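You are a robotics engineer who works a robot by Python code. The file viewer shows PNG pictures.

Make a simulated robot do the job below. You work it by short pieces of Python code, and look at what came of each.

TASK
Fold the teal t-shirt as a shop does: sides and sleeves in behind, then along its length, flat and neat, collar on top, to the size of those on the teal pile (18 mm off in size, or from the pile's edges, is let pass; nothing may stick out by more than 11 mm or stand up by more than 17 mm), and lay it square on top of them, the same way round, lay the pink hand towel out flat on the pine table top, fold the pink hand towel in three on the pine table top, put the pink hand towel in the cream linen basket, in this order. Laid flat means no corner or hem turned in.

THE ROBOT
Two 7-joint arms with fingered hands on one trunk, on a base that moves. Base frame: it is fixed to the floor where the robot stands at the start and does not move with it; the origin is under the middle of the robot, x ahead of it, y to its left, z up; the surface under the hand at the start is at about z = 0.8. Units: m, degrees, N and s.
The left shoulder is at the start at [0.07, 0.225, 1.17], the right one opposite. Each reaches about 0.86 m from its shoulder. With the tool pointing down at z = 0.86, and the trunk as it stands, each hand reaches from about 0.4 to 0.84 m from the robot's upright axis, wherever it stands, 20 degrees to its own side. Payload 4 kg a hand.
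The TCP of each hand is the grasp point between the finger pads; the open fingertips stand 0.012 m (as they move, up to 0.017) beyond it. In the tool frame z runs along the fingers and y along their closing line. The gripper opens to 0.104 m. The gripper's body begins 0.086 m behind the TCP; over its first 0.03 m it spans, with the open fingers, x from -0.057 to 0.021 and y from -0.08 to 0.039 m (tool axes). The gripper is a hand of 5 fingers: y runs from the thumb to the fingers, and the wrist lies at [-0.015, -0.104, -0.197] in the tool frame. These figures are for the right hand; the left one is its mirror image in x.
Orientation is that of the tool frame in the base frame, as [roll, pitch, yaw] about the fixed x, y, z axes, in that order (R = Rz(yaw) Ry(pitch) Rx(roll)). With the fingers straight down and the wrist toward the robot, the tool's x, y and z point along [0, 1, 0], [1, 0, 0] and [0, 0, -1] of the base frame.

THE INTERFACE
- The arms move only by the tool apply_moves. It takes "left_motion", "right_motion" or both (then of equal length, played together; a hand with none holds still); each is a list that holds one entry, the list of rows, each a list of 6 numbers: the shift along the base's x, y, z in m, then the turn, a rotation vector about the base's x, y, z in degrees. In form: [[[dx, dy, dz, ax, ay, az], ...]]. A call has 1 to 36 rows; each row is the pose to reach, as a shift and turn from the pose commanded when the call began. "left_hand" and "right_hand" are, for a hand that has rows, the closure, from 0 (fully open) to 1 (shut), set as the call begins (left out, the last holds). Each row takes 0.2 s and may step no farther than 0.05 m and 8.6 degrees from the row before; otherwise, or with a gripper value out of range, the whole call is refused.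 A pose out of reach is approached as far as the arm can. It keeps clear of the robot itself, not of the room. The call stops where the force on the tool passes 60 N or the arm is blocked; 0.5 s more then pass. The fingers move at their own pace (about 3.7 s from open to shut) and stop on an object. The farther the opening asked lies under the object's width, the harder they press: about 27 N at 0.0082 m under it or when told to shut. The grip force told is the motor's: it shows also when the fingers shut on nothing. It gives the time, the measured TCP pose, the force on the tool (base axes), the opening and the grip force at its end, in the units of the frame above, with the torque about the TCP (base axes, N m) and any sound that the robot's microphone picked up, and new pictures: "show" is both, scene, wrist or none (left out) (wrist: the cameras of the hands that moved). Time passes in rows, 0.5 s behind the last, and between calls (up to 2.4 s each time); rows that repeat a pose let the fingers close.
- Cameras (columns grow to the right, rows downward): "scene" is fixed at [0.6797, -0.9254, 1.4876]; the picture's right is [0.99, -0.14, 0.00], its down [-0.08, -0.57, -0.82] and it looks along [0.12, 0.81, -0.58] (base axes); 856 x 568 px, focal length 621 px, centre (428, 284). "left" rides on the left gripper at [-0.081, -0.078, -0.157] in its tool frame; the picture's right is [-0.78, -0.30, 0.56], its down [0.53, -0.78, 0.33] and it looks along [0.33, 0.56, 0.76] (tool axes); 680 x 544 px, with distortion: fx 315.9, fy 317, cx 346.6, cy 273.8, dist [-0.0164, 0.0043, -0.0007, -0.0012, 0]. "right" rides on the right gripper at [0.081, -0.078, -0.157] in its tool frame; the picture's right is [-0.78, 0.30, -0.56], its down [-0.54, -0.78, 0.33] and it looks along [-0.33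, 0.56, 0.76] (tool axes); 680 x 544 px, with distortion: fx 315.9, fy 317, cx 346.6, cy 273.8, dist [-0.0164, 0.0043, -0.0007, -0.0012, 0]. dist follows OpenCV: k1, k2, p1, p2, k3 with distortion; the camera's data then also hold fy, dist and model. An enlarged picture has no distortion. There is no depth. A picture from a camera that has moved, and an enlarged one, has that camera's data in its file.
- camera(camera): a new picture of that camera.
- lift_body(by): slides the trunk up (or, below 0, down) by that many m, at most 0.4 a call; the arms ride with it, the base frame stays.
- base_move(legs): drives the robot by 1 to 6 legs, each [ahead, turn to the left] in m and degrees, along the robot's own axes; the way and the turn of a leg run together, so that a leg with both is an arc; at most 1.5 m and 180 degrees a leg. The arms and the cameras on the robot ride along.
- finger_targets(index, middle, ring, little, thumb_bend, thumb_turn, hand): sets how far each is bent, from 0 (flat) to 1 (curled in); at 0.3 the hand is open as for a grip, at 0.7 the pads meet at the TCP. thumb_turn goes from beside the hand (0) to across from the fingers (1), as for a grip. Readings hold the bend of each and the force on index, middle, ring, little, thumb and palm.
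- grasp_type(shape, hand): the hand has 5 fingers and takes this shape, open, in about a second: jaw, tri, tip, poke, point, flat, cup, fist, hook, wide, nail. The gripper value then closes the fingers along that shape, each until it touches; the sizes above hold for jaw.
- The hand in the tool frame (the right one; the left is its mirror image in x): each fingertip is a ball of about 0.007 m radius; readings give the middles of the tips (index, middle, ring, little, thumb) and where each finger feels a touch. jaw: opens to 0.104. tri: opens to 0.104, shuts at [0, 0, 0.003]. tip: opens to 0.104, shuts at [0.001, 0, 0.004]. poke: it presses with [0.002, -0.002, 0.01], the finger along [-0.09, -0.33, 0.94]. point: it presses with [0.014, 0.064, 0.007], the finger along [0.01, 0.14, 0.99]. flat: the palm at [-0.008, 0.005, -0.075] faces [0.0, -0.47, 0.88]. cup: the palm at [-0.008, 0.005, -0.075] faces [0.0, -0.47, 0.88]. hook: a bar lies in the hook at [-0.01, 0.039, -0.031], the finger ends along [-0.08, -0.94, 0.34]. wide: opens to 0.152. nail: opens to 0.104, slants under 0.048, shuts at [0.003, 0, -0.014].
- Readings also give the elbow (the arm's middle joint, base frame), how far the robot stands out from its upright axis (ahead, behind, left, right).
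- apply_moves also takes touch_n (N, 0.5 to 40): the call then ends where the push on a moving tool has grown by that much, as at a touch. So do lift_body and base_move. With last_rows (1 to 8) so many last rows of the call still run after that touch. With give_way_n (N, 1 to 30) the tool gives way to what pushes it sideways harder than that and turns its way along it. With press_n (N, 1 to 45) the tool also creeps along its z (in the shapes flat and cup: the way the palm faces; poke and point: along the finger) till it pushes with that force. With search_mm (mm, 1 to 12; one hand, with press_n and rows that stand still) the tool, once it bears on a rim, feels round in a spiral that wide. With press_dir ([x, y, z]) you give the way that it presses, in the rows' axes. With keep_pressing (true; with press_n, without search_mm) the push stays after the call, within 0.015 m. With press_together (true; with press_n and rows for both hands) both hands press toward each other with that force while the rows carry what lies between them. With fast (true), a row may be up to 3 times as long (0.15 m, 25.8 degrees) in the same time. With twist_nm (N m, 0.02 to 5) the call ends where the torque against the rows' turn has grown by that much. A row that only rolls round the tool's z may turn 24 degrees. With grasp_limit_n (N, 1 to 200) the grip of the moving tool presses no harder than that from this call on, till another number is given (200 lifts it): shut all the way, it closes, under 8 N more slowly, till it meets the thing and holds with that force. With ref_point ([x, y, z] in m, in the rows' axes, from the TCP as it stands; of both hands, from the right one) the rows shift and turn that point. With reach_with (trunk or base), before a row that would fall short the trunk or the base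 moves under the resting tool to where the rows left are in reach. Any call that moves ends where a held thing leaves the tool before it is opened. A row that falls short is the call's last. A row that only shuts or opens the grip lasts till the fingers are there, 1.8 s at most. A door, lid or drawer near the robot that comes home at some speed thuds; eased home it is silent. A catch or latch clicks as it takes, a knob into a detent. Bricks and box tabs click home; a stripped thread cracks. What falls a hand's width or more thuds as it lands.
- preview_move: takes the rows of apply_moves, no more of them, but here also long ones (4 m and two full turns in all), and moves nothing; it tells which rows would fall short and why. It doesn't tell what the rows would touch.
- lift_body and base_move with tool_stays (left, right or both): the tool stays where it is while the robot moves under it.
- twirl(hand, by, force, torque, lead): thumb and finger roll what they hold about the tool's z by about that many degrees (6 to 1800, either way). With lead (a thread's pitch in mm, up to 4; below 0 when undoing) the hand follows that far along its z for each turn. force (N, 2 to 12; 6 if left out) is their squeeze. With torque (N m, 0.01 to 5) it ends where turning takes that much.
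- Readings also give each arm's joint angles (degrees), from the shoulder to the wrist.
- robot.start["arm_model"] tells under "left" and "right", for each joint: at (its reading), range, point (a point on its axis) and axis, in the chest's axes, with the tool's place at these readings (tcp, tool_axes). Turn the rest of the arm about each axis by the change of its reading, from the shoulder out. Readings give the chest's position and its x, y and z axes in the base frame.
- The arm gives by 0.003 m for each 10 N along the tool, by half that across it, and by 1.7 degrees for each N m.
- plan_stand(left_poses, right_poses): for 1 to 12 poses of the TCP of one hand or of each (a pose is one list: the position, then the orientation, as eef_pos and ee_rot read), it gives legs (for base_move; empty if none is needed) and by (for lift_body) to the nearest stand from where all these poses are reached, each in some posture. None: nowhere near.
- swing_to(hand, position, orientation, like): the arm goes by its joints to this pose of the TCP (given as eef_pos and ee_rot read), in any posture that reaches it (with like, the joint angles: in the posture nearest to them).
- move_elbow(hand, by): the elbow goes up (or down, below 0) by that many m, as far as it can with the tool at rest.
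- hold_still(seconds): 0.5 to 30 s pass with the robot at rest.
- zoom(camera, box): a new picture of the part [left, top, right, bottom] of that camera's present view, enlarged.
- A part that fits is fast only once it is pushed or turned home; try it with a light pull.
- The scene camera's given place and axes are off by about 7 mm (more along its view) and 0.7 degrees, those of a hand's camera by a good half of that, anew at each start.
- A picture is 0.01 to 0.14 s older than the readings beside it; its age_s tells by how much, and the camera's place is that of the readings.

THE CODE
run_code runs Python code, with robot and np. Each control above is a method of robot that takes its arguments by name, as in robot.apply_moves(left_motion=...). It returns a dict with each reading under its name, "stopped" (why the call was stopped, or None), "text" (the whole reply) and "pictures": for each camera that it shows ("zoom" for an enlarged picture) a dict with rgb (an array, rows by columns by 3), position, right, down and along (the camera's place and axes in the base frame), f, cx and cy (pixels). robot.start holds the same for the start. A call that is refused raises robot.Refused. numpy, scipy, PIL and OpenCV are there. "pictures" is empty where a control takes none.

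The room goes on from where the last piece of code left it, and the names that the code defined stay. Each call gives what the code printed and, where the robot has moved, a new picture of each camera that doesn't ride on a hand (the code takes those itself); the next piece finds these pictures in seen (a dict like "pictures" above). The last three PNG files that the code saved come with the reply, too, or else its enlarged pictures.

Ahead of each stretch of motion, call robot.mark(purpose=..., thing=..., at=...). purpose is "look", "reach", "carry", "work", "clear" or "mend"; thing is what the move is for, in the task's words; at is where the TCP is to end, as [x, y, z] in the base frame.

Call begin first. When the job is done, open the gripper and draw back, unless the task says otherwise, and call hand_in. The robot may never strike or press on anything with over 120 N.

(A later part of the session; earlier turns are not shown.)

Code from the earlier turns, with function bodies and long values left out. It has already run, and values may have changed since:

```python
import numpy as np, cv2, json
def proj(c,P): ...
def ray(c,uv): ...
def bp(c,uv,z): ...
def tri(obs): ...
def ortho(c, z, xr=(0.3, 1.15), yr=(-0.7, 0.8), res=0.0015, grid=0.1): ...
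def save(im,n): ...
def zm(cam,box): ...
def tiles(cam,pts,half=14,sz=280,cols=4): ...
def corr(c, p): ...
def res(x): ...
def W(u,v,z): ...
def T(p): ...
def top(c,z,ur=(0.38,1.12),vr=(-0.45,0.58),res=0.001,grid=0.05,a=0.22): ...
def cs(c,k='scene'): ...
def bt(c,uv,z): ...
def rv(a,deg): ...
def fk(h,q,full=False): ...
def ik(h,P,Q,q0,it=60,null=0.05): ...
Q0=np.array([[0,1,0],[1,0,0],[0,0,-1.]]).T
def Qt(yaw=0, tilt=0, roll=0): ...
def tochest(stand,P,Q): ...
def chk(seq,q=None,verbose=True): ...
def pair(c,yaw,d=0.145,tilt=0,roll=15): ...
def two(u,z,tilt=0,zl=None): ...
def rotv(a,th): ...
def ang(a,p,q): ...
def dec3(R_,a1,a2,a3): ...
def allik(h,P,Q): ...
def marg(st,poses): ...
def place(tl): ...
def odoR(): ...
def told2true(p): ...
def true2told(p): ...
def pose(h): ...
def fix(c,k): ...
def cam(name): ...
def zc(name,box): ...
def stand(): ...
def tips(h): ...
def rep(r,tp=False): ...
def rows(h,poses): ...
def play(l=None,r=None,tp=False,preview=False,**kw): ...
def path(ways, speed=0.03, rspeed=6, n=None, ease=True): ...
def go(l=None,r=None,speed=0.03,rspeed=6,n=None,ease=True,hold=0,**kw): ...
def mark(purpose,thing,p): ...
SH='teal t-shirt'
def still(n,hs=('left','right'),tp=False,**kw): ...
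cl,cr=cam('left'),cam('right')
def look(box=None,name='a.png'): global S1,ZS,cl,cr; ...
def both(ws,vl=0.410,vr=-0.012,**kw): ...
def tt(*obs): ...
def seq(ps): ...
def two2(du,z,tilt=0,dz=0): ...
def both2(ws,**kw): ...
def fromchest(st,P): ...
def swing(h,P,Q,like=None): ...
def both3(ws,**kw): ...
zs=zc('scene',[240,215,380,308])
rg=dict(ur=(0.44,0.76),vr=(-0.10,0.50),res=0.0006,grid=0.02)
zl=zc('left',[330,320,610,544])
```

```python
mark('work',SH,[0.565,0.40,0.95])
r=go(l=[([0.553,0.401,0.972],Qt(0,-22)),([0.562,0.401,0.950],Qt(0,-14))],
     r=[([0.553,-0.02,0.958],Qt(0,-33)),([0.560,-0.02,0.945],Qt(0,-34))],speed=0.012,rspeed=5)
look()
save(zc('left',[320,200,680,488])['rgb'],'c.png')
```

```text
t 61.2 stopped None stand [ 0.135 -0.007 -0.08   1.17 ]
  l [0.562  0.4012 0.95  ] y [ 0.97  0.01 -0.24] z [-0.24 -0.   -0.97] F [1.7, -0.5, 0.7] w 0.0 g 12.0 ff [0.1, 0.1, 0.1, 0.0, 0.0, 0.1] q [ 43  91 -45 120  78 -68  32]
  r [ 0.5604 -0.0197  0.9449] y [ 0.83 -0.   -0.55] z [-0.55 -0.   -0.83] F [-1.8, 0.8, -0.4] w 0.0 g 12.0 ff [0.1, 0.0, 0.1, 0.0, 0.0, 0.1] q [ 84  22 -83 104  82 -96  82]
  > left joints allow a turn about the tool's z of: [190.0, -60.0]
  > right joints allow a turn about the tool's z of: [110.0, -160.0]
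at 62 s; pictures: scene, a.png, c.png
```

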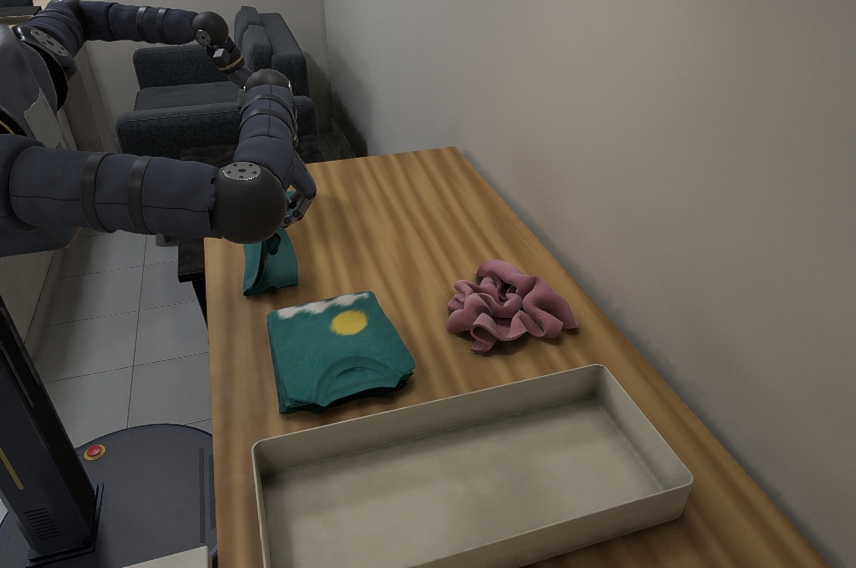

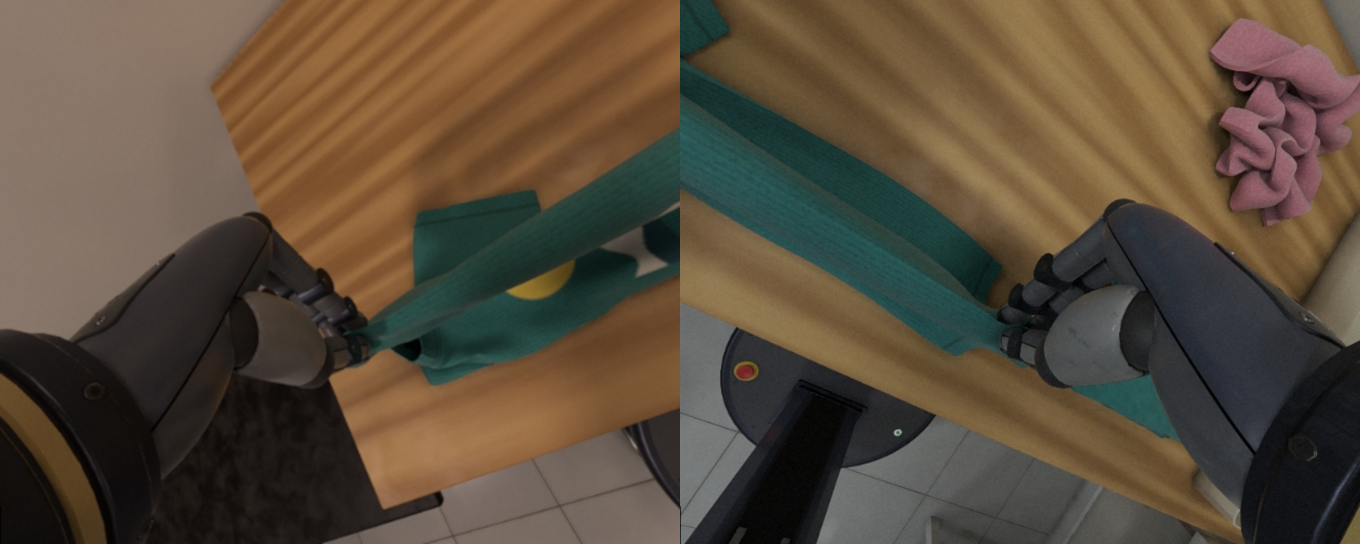

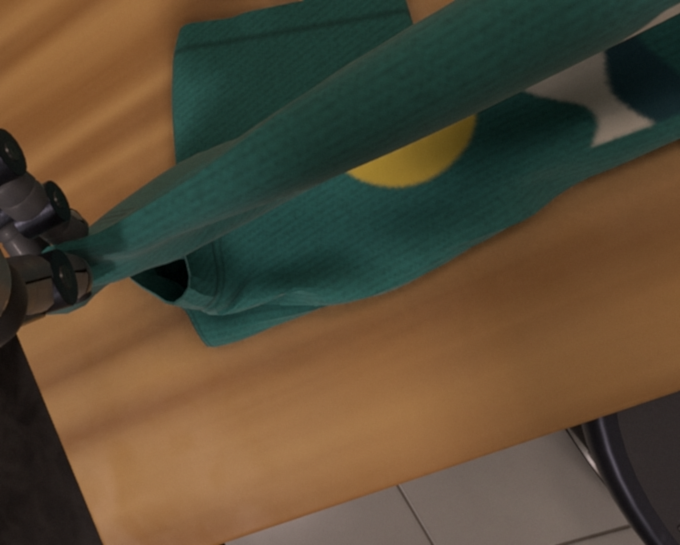

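```python
mark('work',SH,[0.645,0.40,0.875])
r=go(l=[([0.603,0.402,0.915],Qt(0,-16)),([0.645,0.402,0.876],Qt(0,-22))],
     r=[([0.600,-0.02,0.905],Qt(0,-39)),([0.640,-0.02,0.865],Qt(0,-44))],speed=0.015,rspeed=5)
look()
save(zc('left',[320,220,680,508])['rgb'],'c.png')
rg=dict(ur=(0.44,0.76),vr=(-0.10,0.50),res=0.0006,grid=0.02)
save(np.vstack([top(cl,0.815,**rg),top(cr,0.815,**rg)]),'b.png')
```

```text
t 64.3 stopped None stand [ 0.135 -0.007 -0.08   1.169]
  l [0.6455 0.4018 0.8762] y [ 0.93 -0.   -0.37] z [-0.37 -0.   -0.93] F [0.6, -1.8, 1.7] w 0.0 g 11.9 ff [0.0, 0.0, 0.0, 0.1, 0.0, 0.0] q [ 48  67 -47  95  69 -80  22]
  r [ 0.6402 -0.0204  0.8649] y [ 0.72  0.   -0.7 ] z [-0.7   0.   -0.72] F [-1.1, 0.3, -0.4] w 0.0 g 11.4 ff [0.1, 0.0, 0.1, 0.0, 0.0, 0.1] q [ 78  13 -86  72  84 -90  58]
  > left joints allow a turn about the tool's z of: [100.0, -150.0]
  > right joints allow a turn about the tool's z of: [70.0, -100.0]
at 65 s; pictures: scene, a.png, c.png, b.png
```

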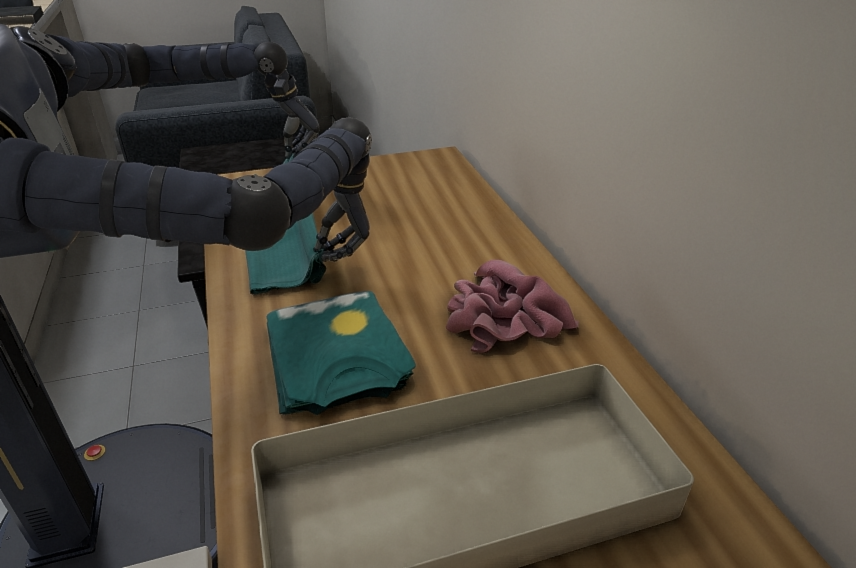

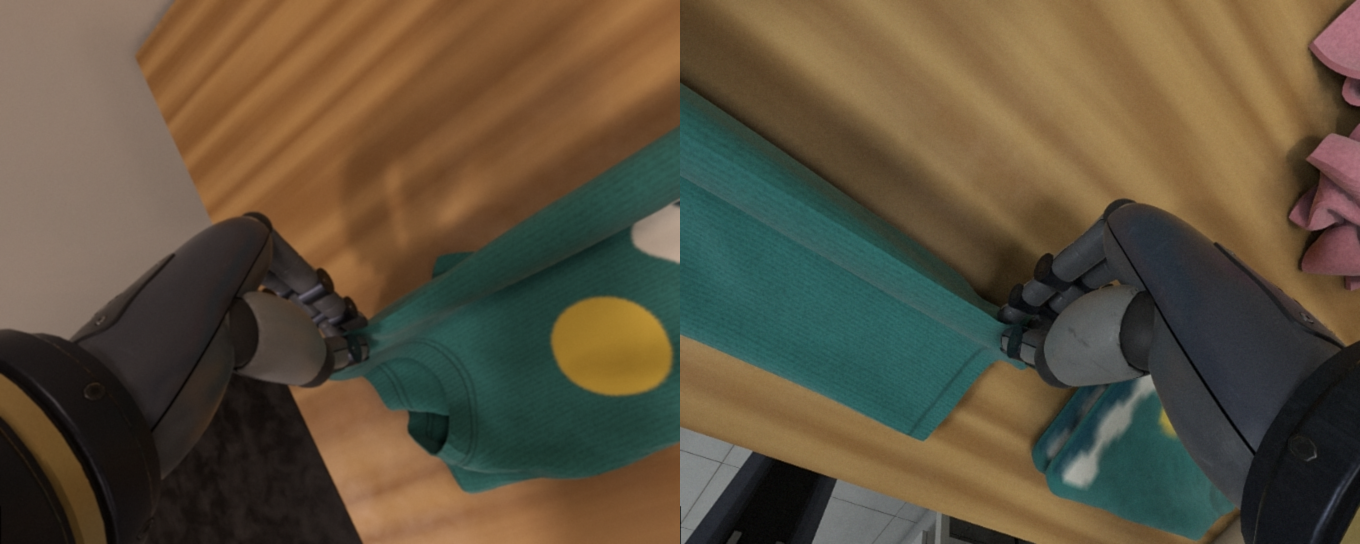

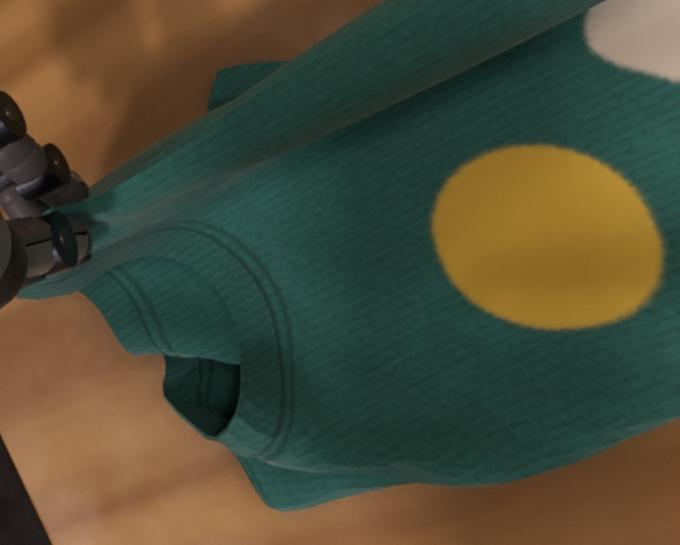

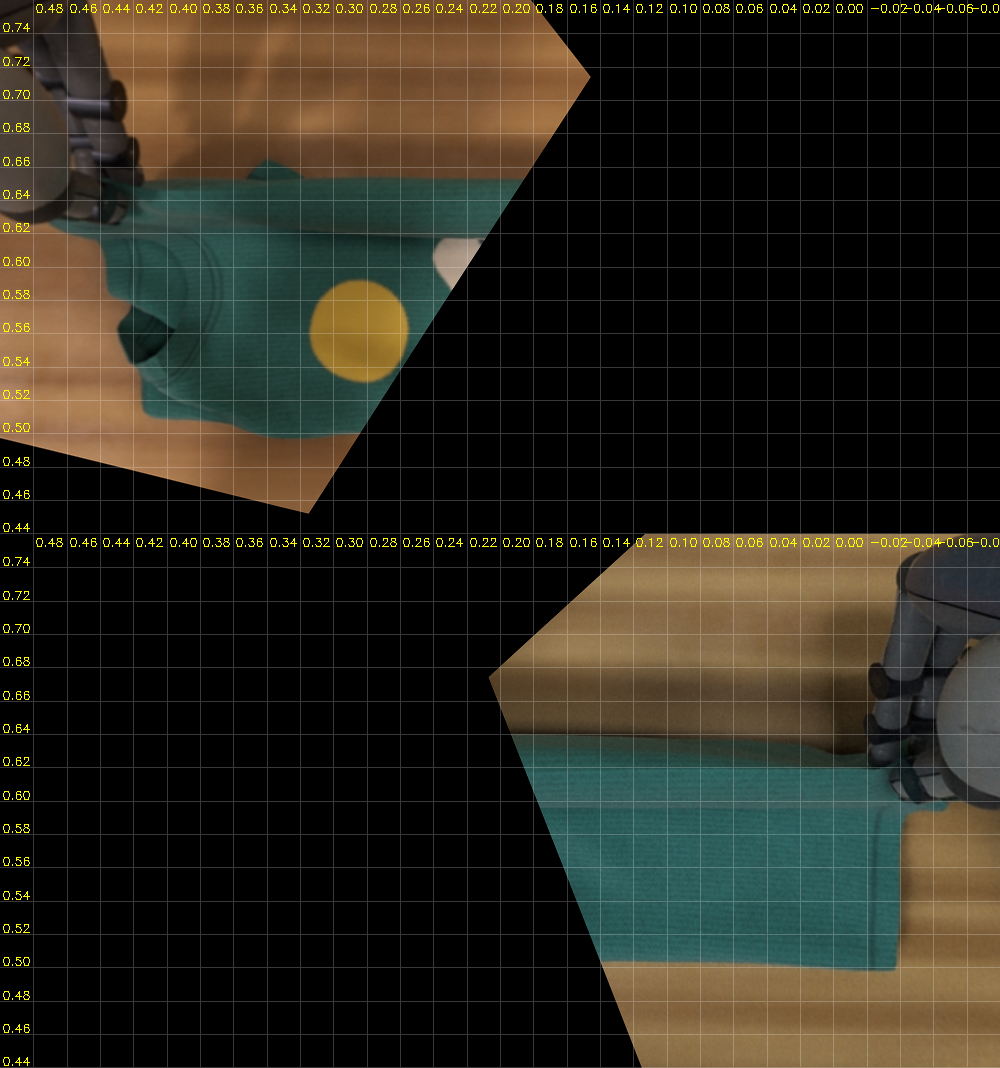

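```python
mark('work',SH,[0.697,0.40,0.834])
r=go(l=[([0.674,0.403,0.857],Qt(0,-30)),([0.698,0.403,0.835],Qt(0,-36))],
     r=[([0.665,-0.02,0.848],Qt(0,-45)),([0.686,-0.02,0.831],Qt(0,-43))],speed=0.012,rspeed=4)
look()
save(zc('left',[320,256,680,544])['rgb'],'c.png')
save(np.vstack([top(cl,0.815,**rg),top(cr,0.815,**rg)]),'b.png')
```

```text
t 67.1 stopped None stand [ 0.135 -0.007 -0.08   1.169]
  l [0.6977 0.4028 0.8347] y [ 0.81 -0.   -0.59] z [-0.59  0.01 -0.81] F [-0.6, -1.1, 1.8] w 0.0 g 12.2 ff [0.1, 0.1, 0.0, 0.1, 0.0, 0.0] q [ 59  47 -53  63  65 -90   9]
  r [ 0.6849 -0.0196  0.8309] y [ 0.73  0.   -0.69] z [-0.69 -0.   -0.73] F [-0.6, 0.8, -0.1] w 0.0 g 11.8 ff [0.0, 0.0, 0.0, 0.2, 0.1, 0.1] q [ 76   7 -87  55  82 -87  48]
  > left joints allow a turn about the tool's z of: [50.0, -100.0]
  > right joints allow a turn about the tool's z of: [50.0, -70.0]
at 68 s; pictures: scene, a.png, c.png, b.png
```

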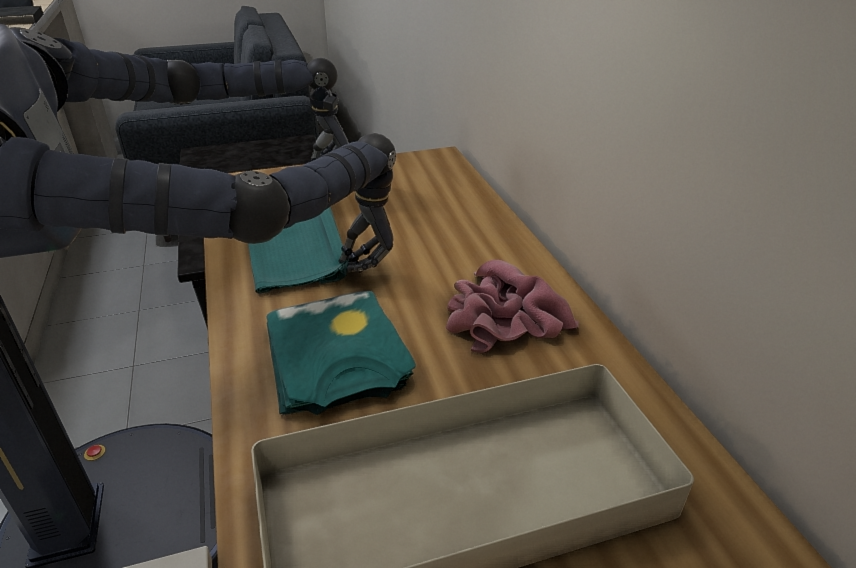

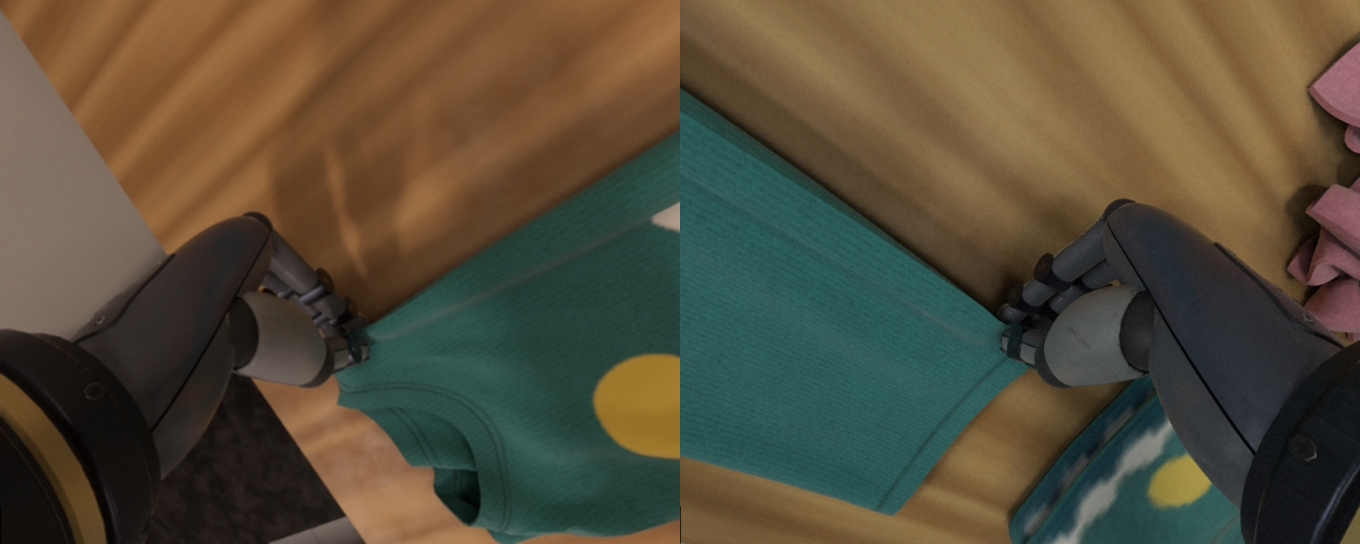

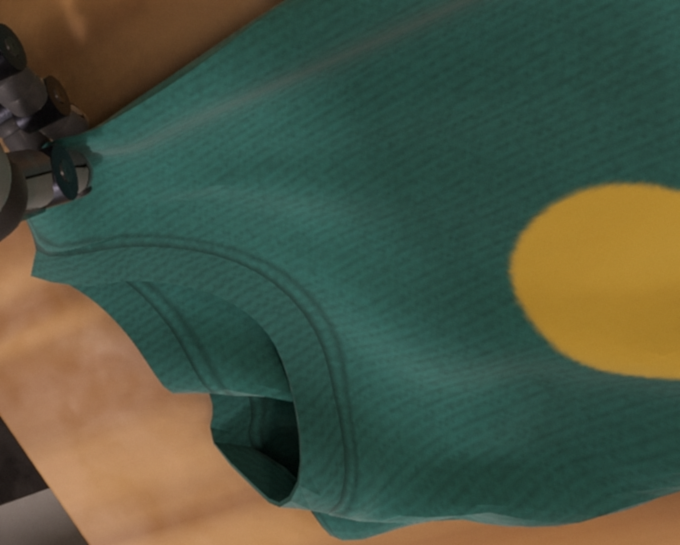

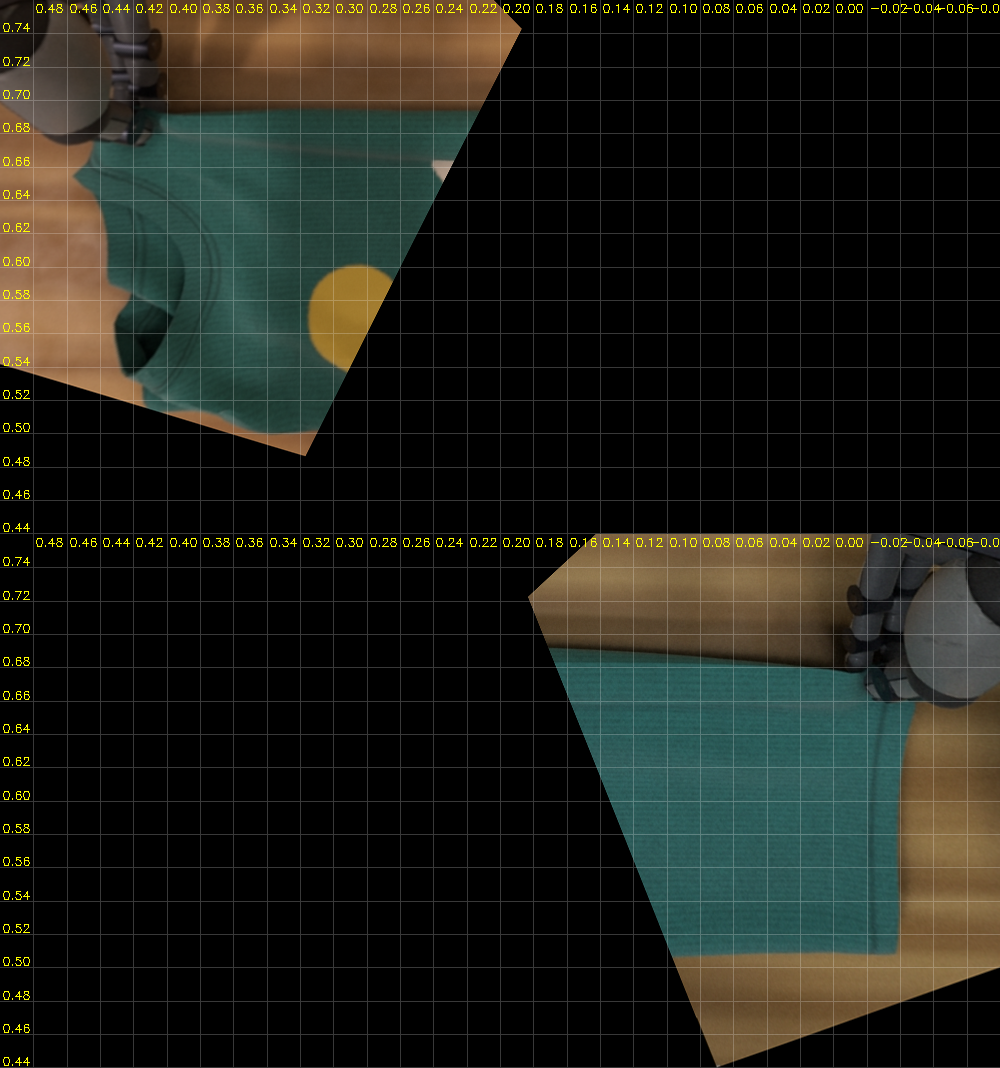

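```python
mark('clear',SH,[0.70,-0.02,0.92])
prof=[(0.000,0.830,0),(0.002,0.828,0),(0.003,0.828,0),(0.006,0.829,1),(0.011,0.831,3),(0.018,0.834,6),(0.026,0.839,10),(0.033,0.847,14),(0.037,0.860,19),(0.036,0.878,24),(0.030,0.900,29),(0.020,0.922,33),(0.010,0.938,36)]
Lp=[(np.array([0.698+du,0.403,z]),Qt(0,-36+dt)) for du,z,dt in prof]
Rp=[(np.array([0.686+du,-0.02,z]),Qt(0,-43+dt*1.15)) for du,z,dt in prof]
o=play(Lp,Rp,preview=True)
if 'every row' in o['text']:
    r=play(Lp,Rp,left_hand=0.6,right_hand=0.6)
    look([210,150,420,305])
    save(np.vstack([top(cl,0.815,**rg),top(cr,0.815,**rg)]),'c.png')
```

```text
every row is in reach
left fingertips at the last pose, as now bent (base frame): [[0.635, 0.51, 0.935], [0.633, 0.526, 0.933], [0.627, 0.541, 0.937], [0.627, 0.557, 0.951], [0.62, 0.513, 0.935]]
right fingertips at the last pose, as now bent (base frame): [[0.693, 0.102, 0.934], [0.694, 0.084, 0.934], [0.695, 0.067, 0.937], [0.7, 0.052, 0.951], [0.682, 0.093, 0.936]]
t 71.1 stopped None stand [ 0.135 -0.007 -0.08   1.168]
  l [0.7085 0.4033 0.9381] y [ 1.   -0.   -0.01] z [-0.01 -0.01 -1.  ] F [1.4, 1.6, 1.4] w 0.0409 g 0.0 ff [0.0, 0.0, 0.0, 0.0, 0.0, 0.1] q [ 48  70 -43 100  63 -65  26]
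  r [ 0.697  -0.0211  0.9382] y [ 1.   -0.   -0.03] z [-0.03  0.   -1.  ] F [-0.4, 0.0, -0.6] w 0.0417 g 0.1 ff [0.0, 0.0, 0.1, 0.0, 0.0, 0.0] q [ 88  22 -92 101  52 -82  83]
  > left joints allow a turn about the tool's z of: [120.0, -170.0]
  > right joints allow a turn about the tool's z of: [130.0, -170.0]
at 71 s; pictures: scene, a.png, b.png, c.png
```

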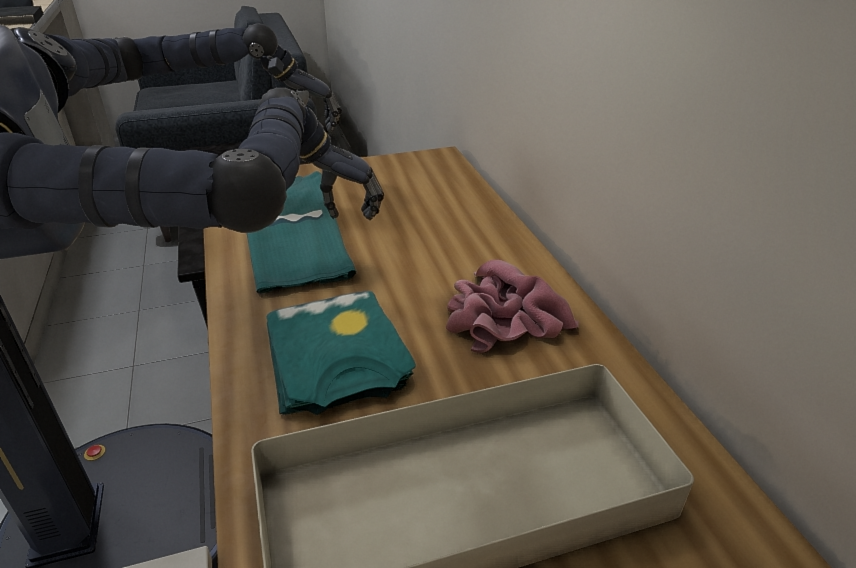

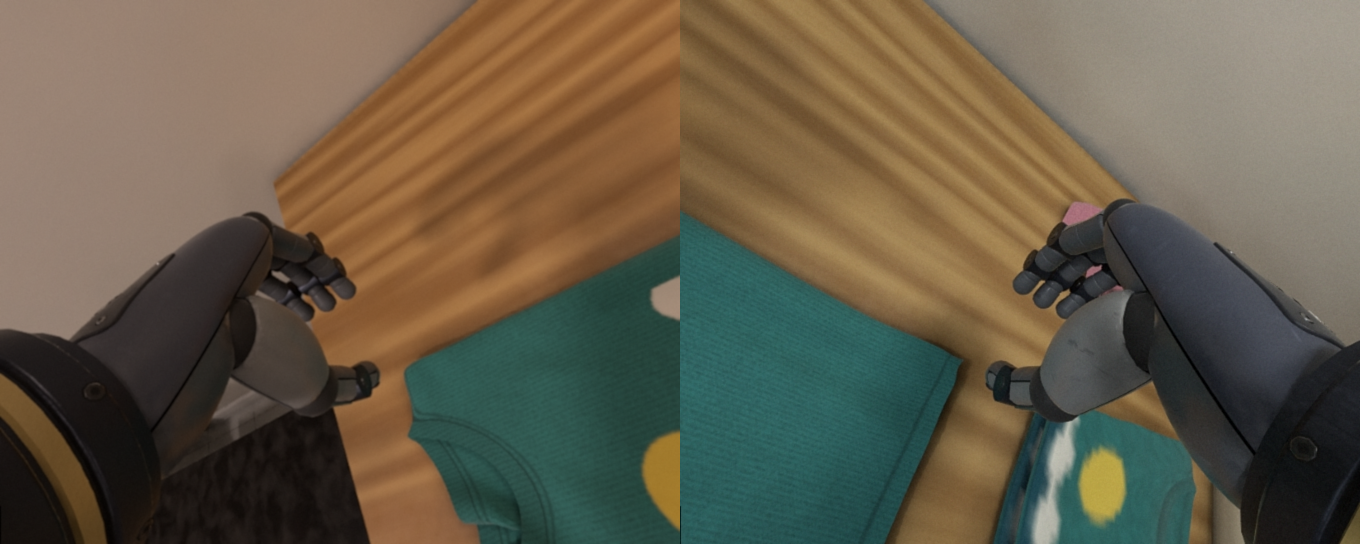

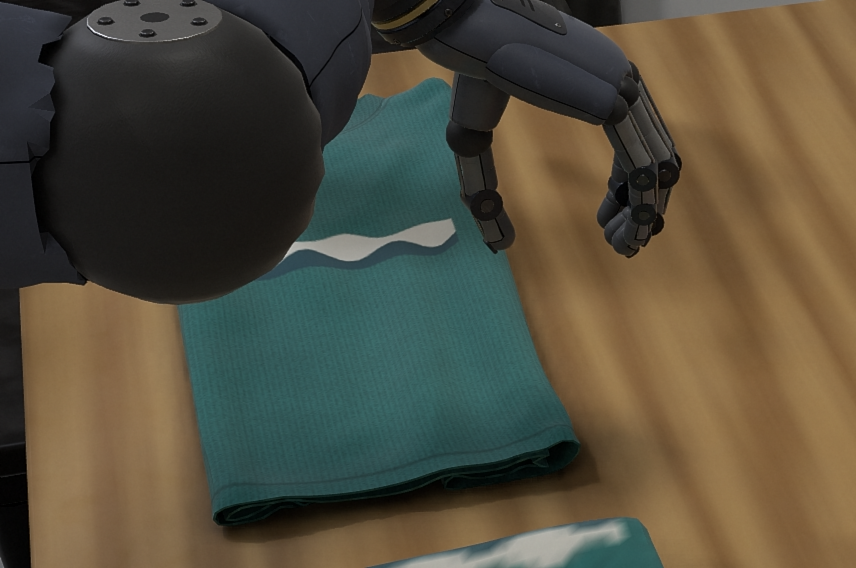

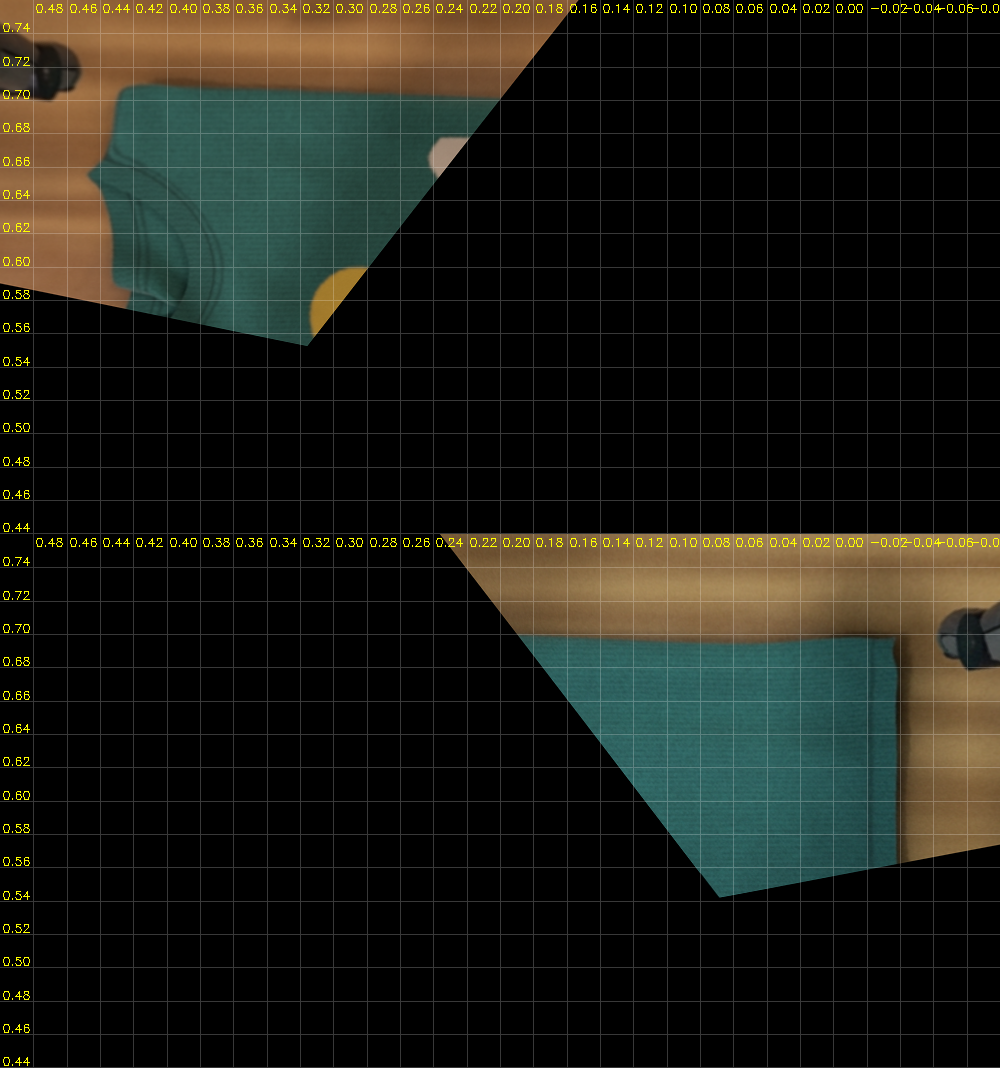

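```python
def Qh(yaw,tilt,roll,tw=0):
    # yaw: of the pair; tw: the hand's own turn about the upright; then roll, then tilt about the fold line
    return rv([0,0,1],yaw)@rv([0,1,0],-tilt)@rv([1,0,0],-roll)@rv([0,0,1],tw)@Q0
def pair2(c,yaw,tilt=0,roll=16,twl=0,twr=0,d=0.148,rl=None,rr=None):
    x=rv([0,0,1],yaw)@np.array([0,1,0.])
    return {'left':(np.array(c)+x*d/2,Qh(yaw,tilt,roll if rl is None else rl,twl)),'right':(np.array(c)-x*d/2,Qh(yaw,tilt,-(roll if rr is None else rr),twr))}
def mg2(st,poses):
    return [(-99 if a is None else int(round(a[0].max()))) for a in (allik(h,*tochest(st,*poses[h])) for h in('left','right'))]
for zc_ in (1.17,1.27):
  for hd in (20,30,40,50):
    st=(0.135,-0.007,hd,zc_)
    print('pick',zc_,hd,[mg2(st,pair2([0.604,0.205,z],90,4,twl=tw)) for tw in(0,-15) for z in (0.815,1.1)])
for zc_ in (1.17,1.27):
  for hd in (-15,-25,-35,-45):
    st=(0.135,-0.007,hd,zc_)
    print('place',zc_,hd,[[mg2(st,pair2([0.618,v,z],-90,t,twr=tw)) for v,z,t in ((-0.37,1.09,0),(-0.25,0.97,8),(-0.14,0.86,20))] for tw in(0,15,30)])
```

```text
pick 1.17 20 [[7, 41], [14, 43], [14, 41], [18, 43]]
pick 1.17 30 [[4, 57], [16, 44], [13, 57], [22, 44]]
pick 1.17 40 [[8, 60], [15, 45], [13, 60], [18, 45]]
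pick 1.17 50 [[6, 51], [7, 45], [10, 51], [10, 45]]
pick 1.27 20 [[15, 26], [1, 45], [22, 26], [6, 45]]
pick 1.27 30 [[13, 43], [4, 51], [19, 43], [12, 51]]
pick 1.27 40 [[13, 56], [10, 51], [18, 56], [15, 51]]
pick 1.27 50 [[6, 64], [5, 43], [12, 64], [8, 43]]
place 1.17 -15 [[[-99, 20], [32, -1], [49, 1]], [[-99, 17], [32, 5], [49, 0]], [[-99, 13], [32, 13], [49, 10]]]
place 1.17 -25 [[[-99, 25], [49, 2], [54, -2]], [[-99, 25], [49, 10], [54, 0]], [[-99, 21], [49, 18], [54, 8]]]
place 1.17 -35 [[[31, 28], [55, 8], [55, -4]], [[31, 31], [55, 16], [55, -1]], [[31, 29], [55, 21], [55, 1]]]
place 1.17 -45 [[[45, 28], [52, 9], [48, -7]], [[45, 32], [52, 12], [48, -3]], [[45, 37], [52, 16], [48, -1]]]
place 1.27 -15 [[[-99, 14], [29, 6], [36, 1]], [[-99, 14], [29, 10], [36, 10]], [[-99, 10], [29, 16], [36, 15]]]
place 1.27 -25 [[[5, 18], [47, 1], [51, -1]], [[5, 23], [47, 9], [51, 7]], [[5, 18], [47, 16], [51, 14]]]
place 1.27 -35 [[[35, 23], [60, 6], [57, -1]], [[35, 29], [60, 13], [57, -1]], [[35, 27], [60, 19], [57, 11]]]
place 1.27 -45 [[[52, 27], [57, 9], [56, -6]], [[52, 32], [57, 12], [56, -1]], [[52, 36], [57, 16], [56, -1]]]
at 71 s; pictures: none, as the robot has not moved
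```

```python
res_=[]
for zc_ in (1.17,1.27,1.35):
 for u in (0.02,0.08,0.15,0.21):
  for v in (0.0,0.06,0.12,0.18,0.24):
   for hd in (-25,-35,-45,-55,-65):
    st=(u,v,hd,zc_)
    m=[min(mg2(st,pair2([0.618,vv,z],-90,t,twr=tw))) for vv,z,t,tw in ((-0.36,1.08,0,0),(-0.25,0.97,8,8),(-0.14,0.86,20,15))]
    res_.append((min(m),st,m))
res_.sort(key=lambda a:-a[0])
for a in res_[:25]: print(a)
res_=[]
for zc_ in (1.17,1.27,1.35):
 for u in (0.02,0.08,0.15,0.21):
  for v in (-0.15,-0.08,0.0,0.06):
   for hd in (15,25,35,45,55):
    st=(u,v,hd,zc_)
    m=[min(mg2(st,pair2([0.604,0.205,z],90,4))) for z in (0.815,0.95,1.08)]
    res_.append((min(m),st,m))
res_.sort(key=lambda a:-a[0])
for a in res_[:25]: print(a)
```

```text
(22, (0.21, 0.18, -55, 1.27), [32, 29, 22])
(22, (0.21, 0.12, -45, 1.35), [33, 23, 22])
(22, (0.21, 0.18, -55, 1.35), [29, 30, 22])
(20, (0.21, 0.24, -65, 1.27), [25, 27, 20])
(19, (0.21, 0.24, -65, 1.17), [20, 28, 19])
(18, (0.21, 0.12, -45, 1.27), [32, 18, 19])
(18, (0.21, 0.06, -35, 1.35), [20, 20, 18])
(17, (0.21, 0.18, -55, 1.17), [28, 30, 17])
(17, (0.21, 0.12, -55, 1.27), [36, 23, 17])
(17, (0.21, 0.12, -55, 1.35), [36, 23, 17])
(17, (0.21, 0.24, -65, 1.35), [21, 26, 17])
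(16, (0.21, 0.18, -65, 1.27), [28, 24, 16])
(16, (0.21, 0.06, -45, 1.35), [25, 19, 16])
(14, (0.21, 0.18, -65, 1.17), [28, 23, 14])
(14, (0.21, 0.18, -65, 1.35), [28, 23, 14])
(13, (0.21, 0.12, -45, 1.17), [31, 21, 13])
(13, (0.15, 0.12, -45, 1.27), [13, 23, 15])
(13, (0.21, 0.06, -45, 1.27), [28, 13, 15])
(13, (0.21, 0.0, -35, 1.35), [14, 16, 13])
(12, (0.15, 0.06, -35, 1.27), [17, 14, 12])
(12, (0.21, 0.06, -25, 1.27), [12, 12, 17])
(12, (0.21, 0.06, -35, 1.27), [23, 12, 16])
(12, (0.15, 0.06, -35, 1.35), [12, 18, 15])
(11, (0.21, 0.12, -55, 1.17), [36, 23, 11])
(11, (0.21, 0.06, -55, 1.27), [31, 15, 11])
(21, (0.08, -0.15, 45, 1.17), [21, 21, 21])
(20, (0.15, -0.15, 45, 1.17), [20, 21, 27])
(20, (0.21, -0.15, 55, 1.17), [20, 21, 26])
(20, (0.15, -0.15, 45, 1.27), [24, 20, 21])
(20, (0.21, -0.15, 55, 1.27), [24, 20, 22])
(20, (0.21, -0.15, 55, 1.35), [25, 22, 20])
(18, (0.15, -0.15, 55, 1.17), [19, 18, 20])
(18, (0.15, -0.15, 55, 1.27), [19, 18, 19])
(16, (0.08, -0.08, 35, 1.17), [16, 17, 22])
(15, (0.15, -0.15, 35, 1.17), [15, 15, 24])
(15, (0.21, -0.15, 45, 1.17), [16, 15, 24])
(15, (0.15, -0.15, 35, 1.27), [17, 15, 17])
(15, (0.21, -0.15, 45, 1.27), [25, 15, 17])
(15, (0.21, 0.06, 15, 1.35), [17, 15, 16])
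(14, (0.08, -0.08, 45, 1.17), [14, 14, 14])
(14, (0.15, -0.08, 45, 1.17), [14, 14, 20])
(14, (0.15, -0.08, 45, 1.27), [19, 14, 16])
(14, (0.15, -0.15, 55, 1.35), [14, 20, 18])
(14, (0.21, -0.15, 45, 1.35), [31, 20, 14])
(13, (0.21, -0.08, 55, 1.17), [14, 13, 18])
(13, (0.21, -0.08, 55, 1.27), [18, 13, 15])
(13, (0.15, -0.08, 45, 1.35), [20, 15, 13])
(12, (0.08, -0.08, 45, 1.27), [12, 14, 14])
(12, (0.21, 0.06, 15, 1.27), [13, 16, 12])
(12, (0.15, -0.15, 45, 1.35), [12, 22, 20])
at 71 s; pictures: none, as the robot has not moved
```

```python
mark('reach',SH,[0.53,0.206,0.82])
r=go(l=[([0.60,0.375,0.95],Qh(5,0,3))], r=[([0.70,0.04,0.95],Qh(20,0,-5))],speed=0.03)
look([210,150,420,305])
save(zc('left',[320,220,680,508])['rgb'],'c.png')
```

```text
t 72.8 stopped None stand [ 0.135 -0.007 -0.08   1.168]
  l [0.5989 0.375  0.9502] y [1.   0.09 0.01] z [ 0.01 -0.05 -1.  ] F [2.0, 0.7, 1.0] w 0.0409 g 0.0 ff [0.1, 0.0, 0.0, 0.0, 0.0, 0.0] q [ 37  92 -43 125  63 -56  49]
  r [0.699  0.0405 0.9503] y [0.94 0.34 0.  ] z [-0.03  0.09 -1.  ] F [-0.6, -0.1, 0.0] w 0.0417 g 0.0 ff [0.0, 0.1, 0.0, 0.0, 0.0, 0.0] q [ 86  19 -89  97  56 -67  65]
  > left joints allow a turn about the tool's z of: [210.0, -130.0]
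  > right joints allow a turn about the tool's z of: [120.0, -130.0]
at 73 s; pictures: scene, a.png, b.png, c.png
```

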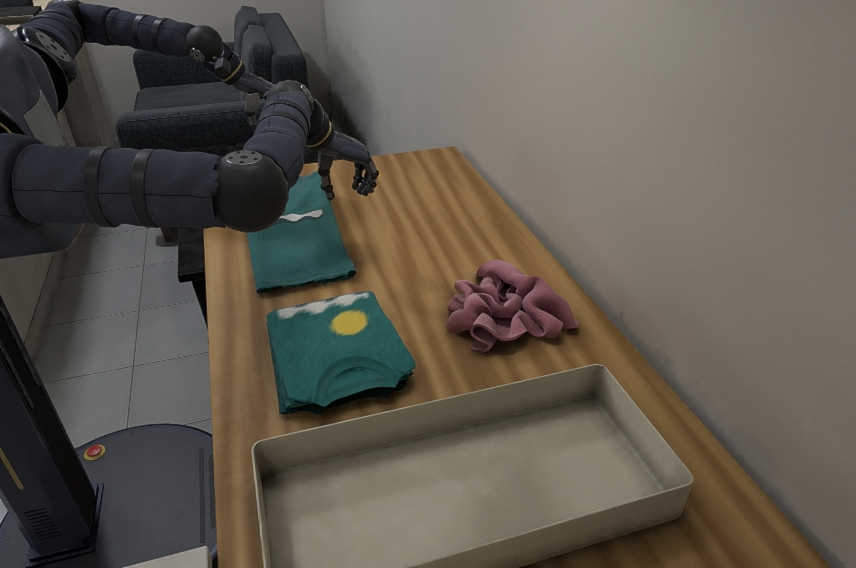

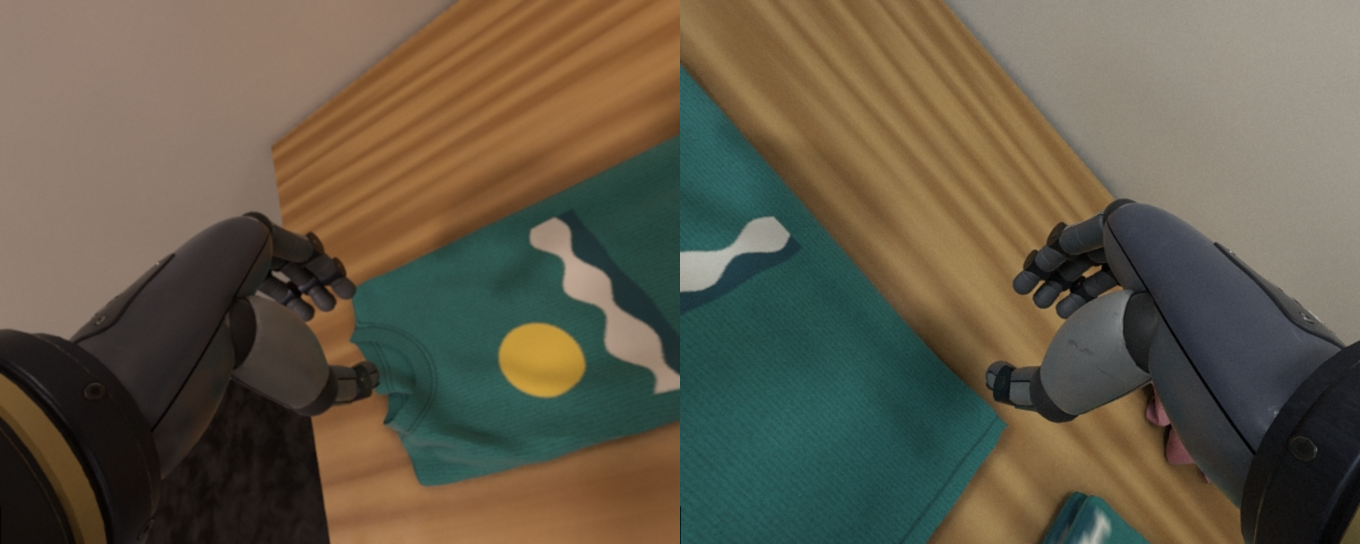

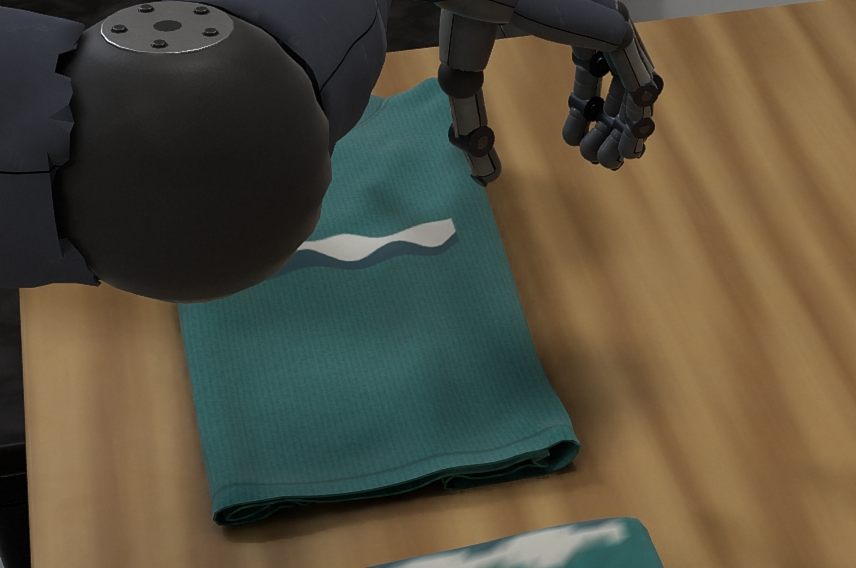

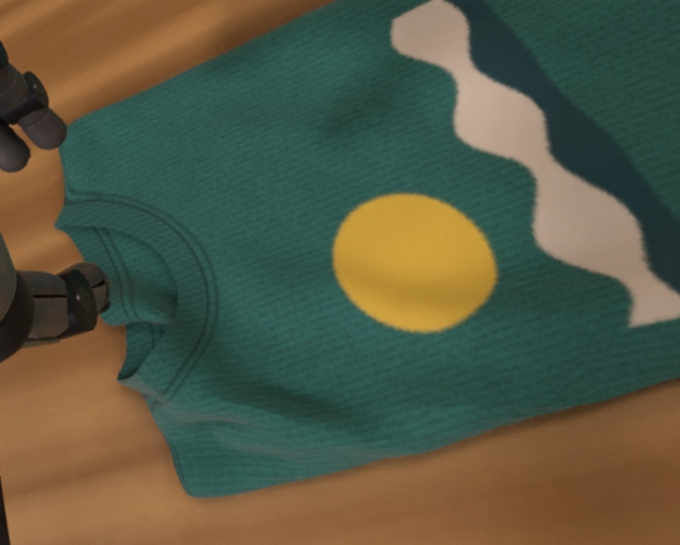

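```python
rg=dict(ur=(0.46,0.76),vr=(-0.10,0.50),res=0.0006,grid=0.02)
save(np.vstack([top(cl,0.815,**rg),top(cr,0.815,**rg)]),'a.png')
tt((cl,(572,211)),(cr,(120,247)),(ZS,(457,238)))
tt((cl,(553,217)),(cr,(93,216)),(ZS,(451,219)))
tt((cl,(350,339)),(ZS,(371,96)))
save(zc('scene',[250,255,370,305])['rgb'],'b.png')
```

```text
[0.6736 0.2018 0.8195] [[-0.3, -1.3], [0.9, -1.6], [-3.4, 2.4]]
[0.6727 0.2228 0.8272] [[-5.5, 1.2], [7.7, 6.5], [-5.9, -5.6]]
[0.6577 0.4519 0.8035] [[-0.3, -0.4], [-0.7, 0.5]]
at 73 s; pictures: a.png, b.png
```

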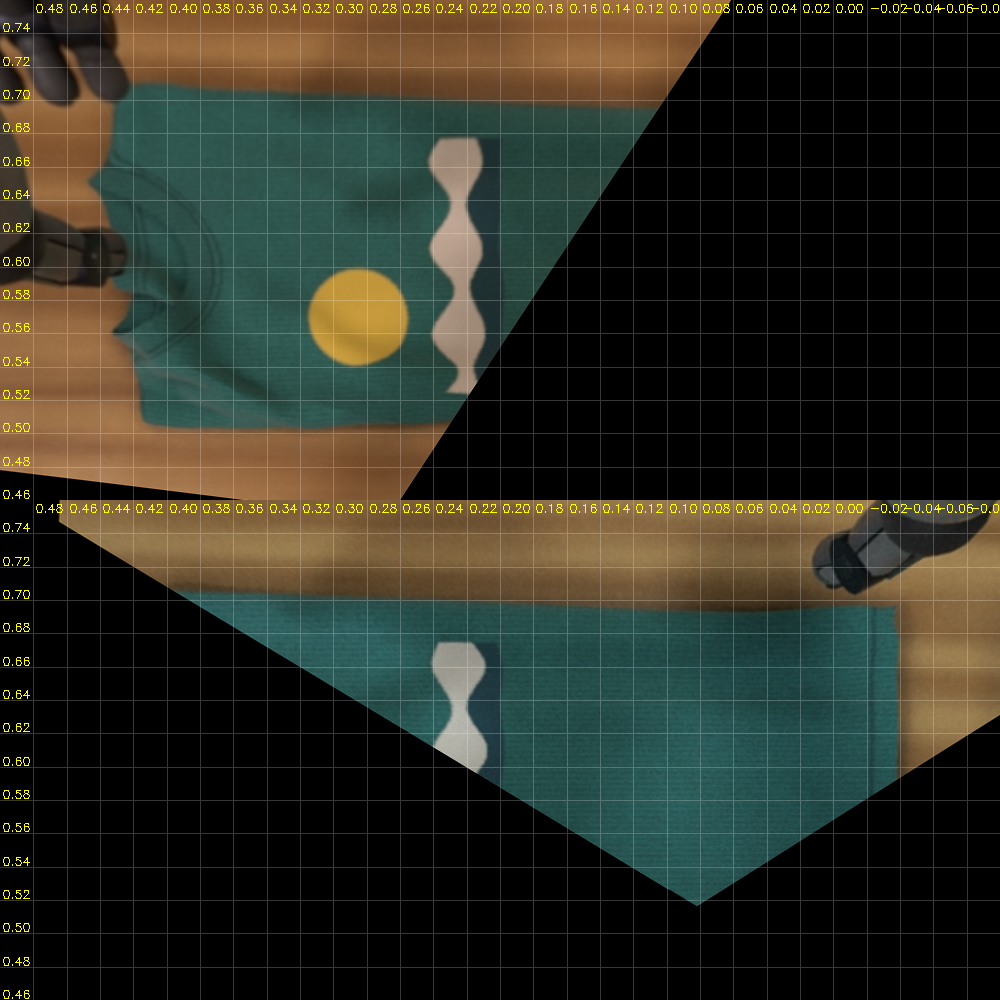

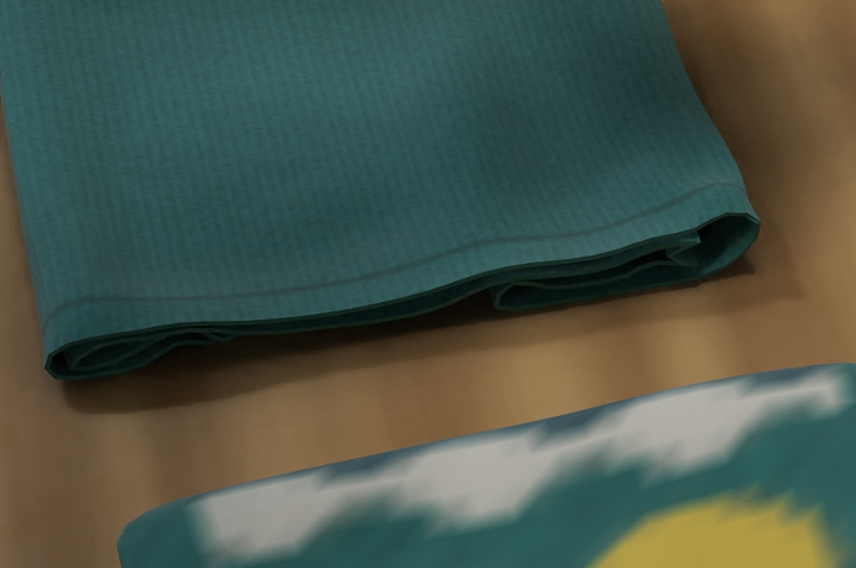

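```python
def gop(ps,**kw): return go(l=[p['left'] for p in ps],r=[p['right'] for p in ps],**kw)
for roll in (8,12,16,20):
    print('roll',roll)
    o=robot.preview_move(**{h+'_motion':rows(h,w) for h,w in path({h:[pair2([0.602,0.203,0.93],45,0,roll=roll,d=0.20)[h],pair2([0.602,0.203,0.90],50,4,roll=roll,d=0.15)[h]] for h in('left','right')}).items()})
    print(o['text'].split('\n')[0:2])
```

```text
roll 8
['left hand would fall short: row 6, 7, 8, 9, 10, 11 (row 6: joint 4 at its end (1 is at the shoulder); short by 0.009 m and 3.0 degrees; another posture of the arm reaches the last pose; with reach_with the robot looks for a place from which the rows are in reach)', 'left fingertips at the last pose, as now bent (base frame): [[0.516, 0.358, 0.899], [0.502, 0.367, 0.897], [0.487, 0.376, 0.898], [0.473, 0.385, 0.908], [0.482, 0.313, 0.895]]']
roll 12
['left hand would fall short: row 6, 7, 8, 9, 10, 11 (row 6: joint 4 at its end (1 is at the shoulder); short by 0.012 m and 4.0 degrees; the last pose is in reach with the trunk moved by 0.05 m; with reach_with the robot looks for a place from which the rows are in reach)', 'left fingertips at the last pose, as now bent (base frame): [[0.516, 0.358, 0.899], [0.502, 0.367, 0.896], [0.487, 0.376, 0.896], [0.473, 0.386, 0.905], [0.482, 0.312, 0.895]]']
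roll 16
['left hand would fall short: row 6, 7, 8, 9, 10, 11 (row 6: joint 4 at its end (1 is at the shoulder); short by 0.013 m and 4.0 degrees; the last pose is in reach with the trunk moved by 0.05 m; with reach_with the robot looks for a place from which the rows are in reach)', 'left fingertips at the last pose, as now bent (base frame): [[0.516, 0.358, 0.9], [0.502, 0.367, 0.895], [0.487, 0.376, 0.894], [0.473, 0.386, 0.902], [0.482, 0.312, 0.895]]']
roll 20
['left hand would fall short: row 6, 7, 8, 9, 10, 11 (row 6: joint 4 at its end (1 is at the shoulder); short by 0.014 m and 5.0 degrees; the last pose is in reach with the trunk moved by 0.05 m; with reach_with the robot looks for a place from which the rows are in reach)', 'left fingertips at the last pose, as now bent (base frame): [[0.516, 0.358, 0.9], [0.503, 0.367, 0.895], [0.488, 0.376, 0.893], [0.473, 0.386, 0.899], [0.482, 0.312, 0.895]]']
at 73 s; pictures: scene
```

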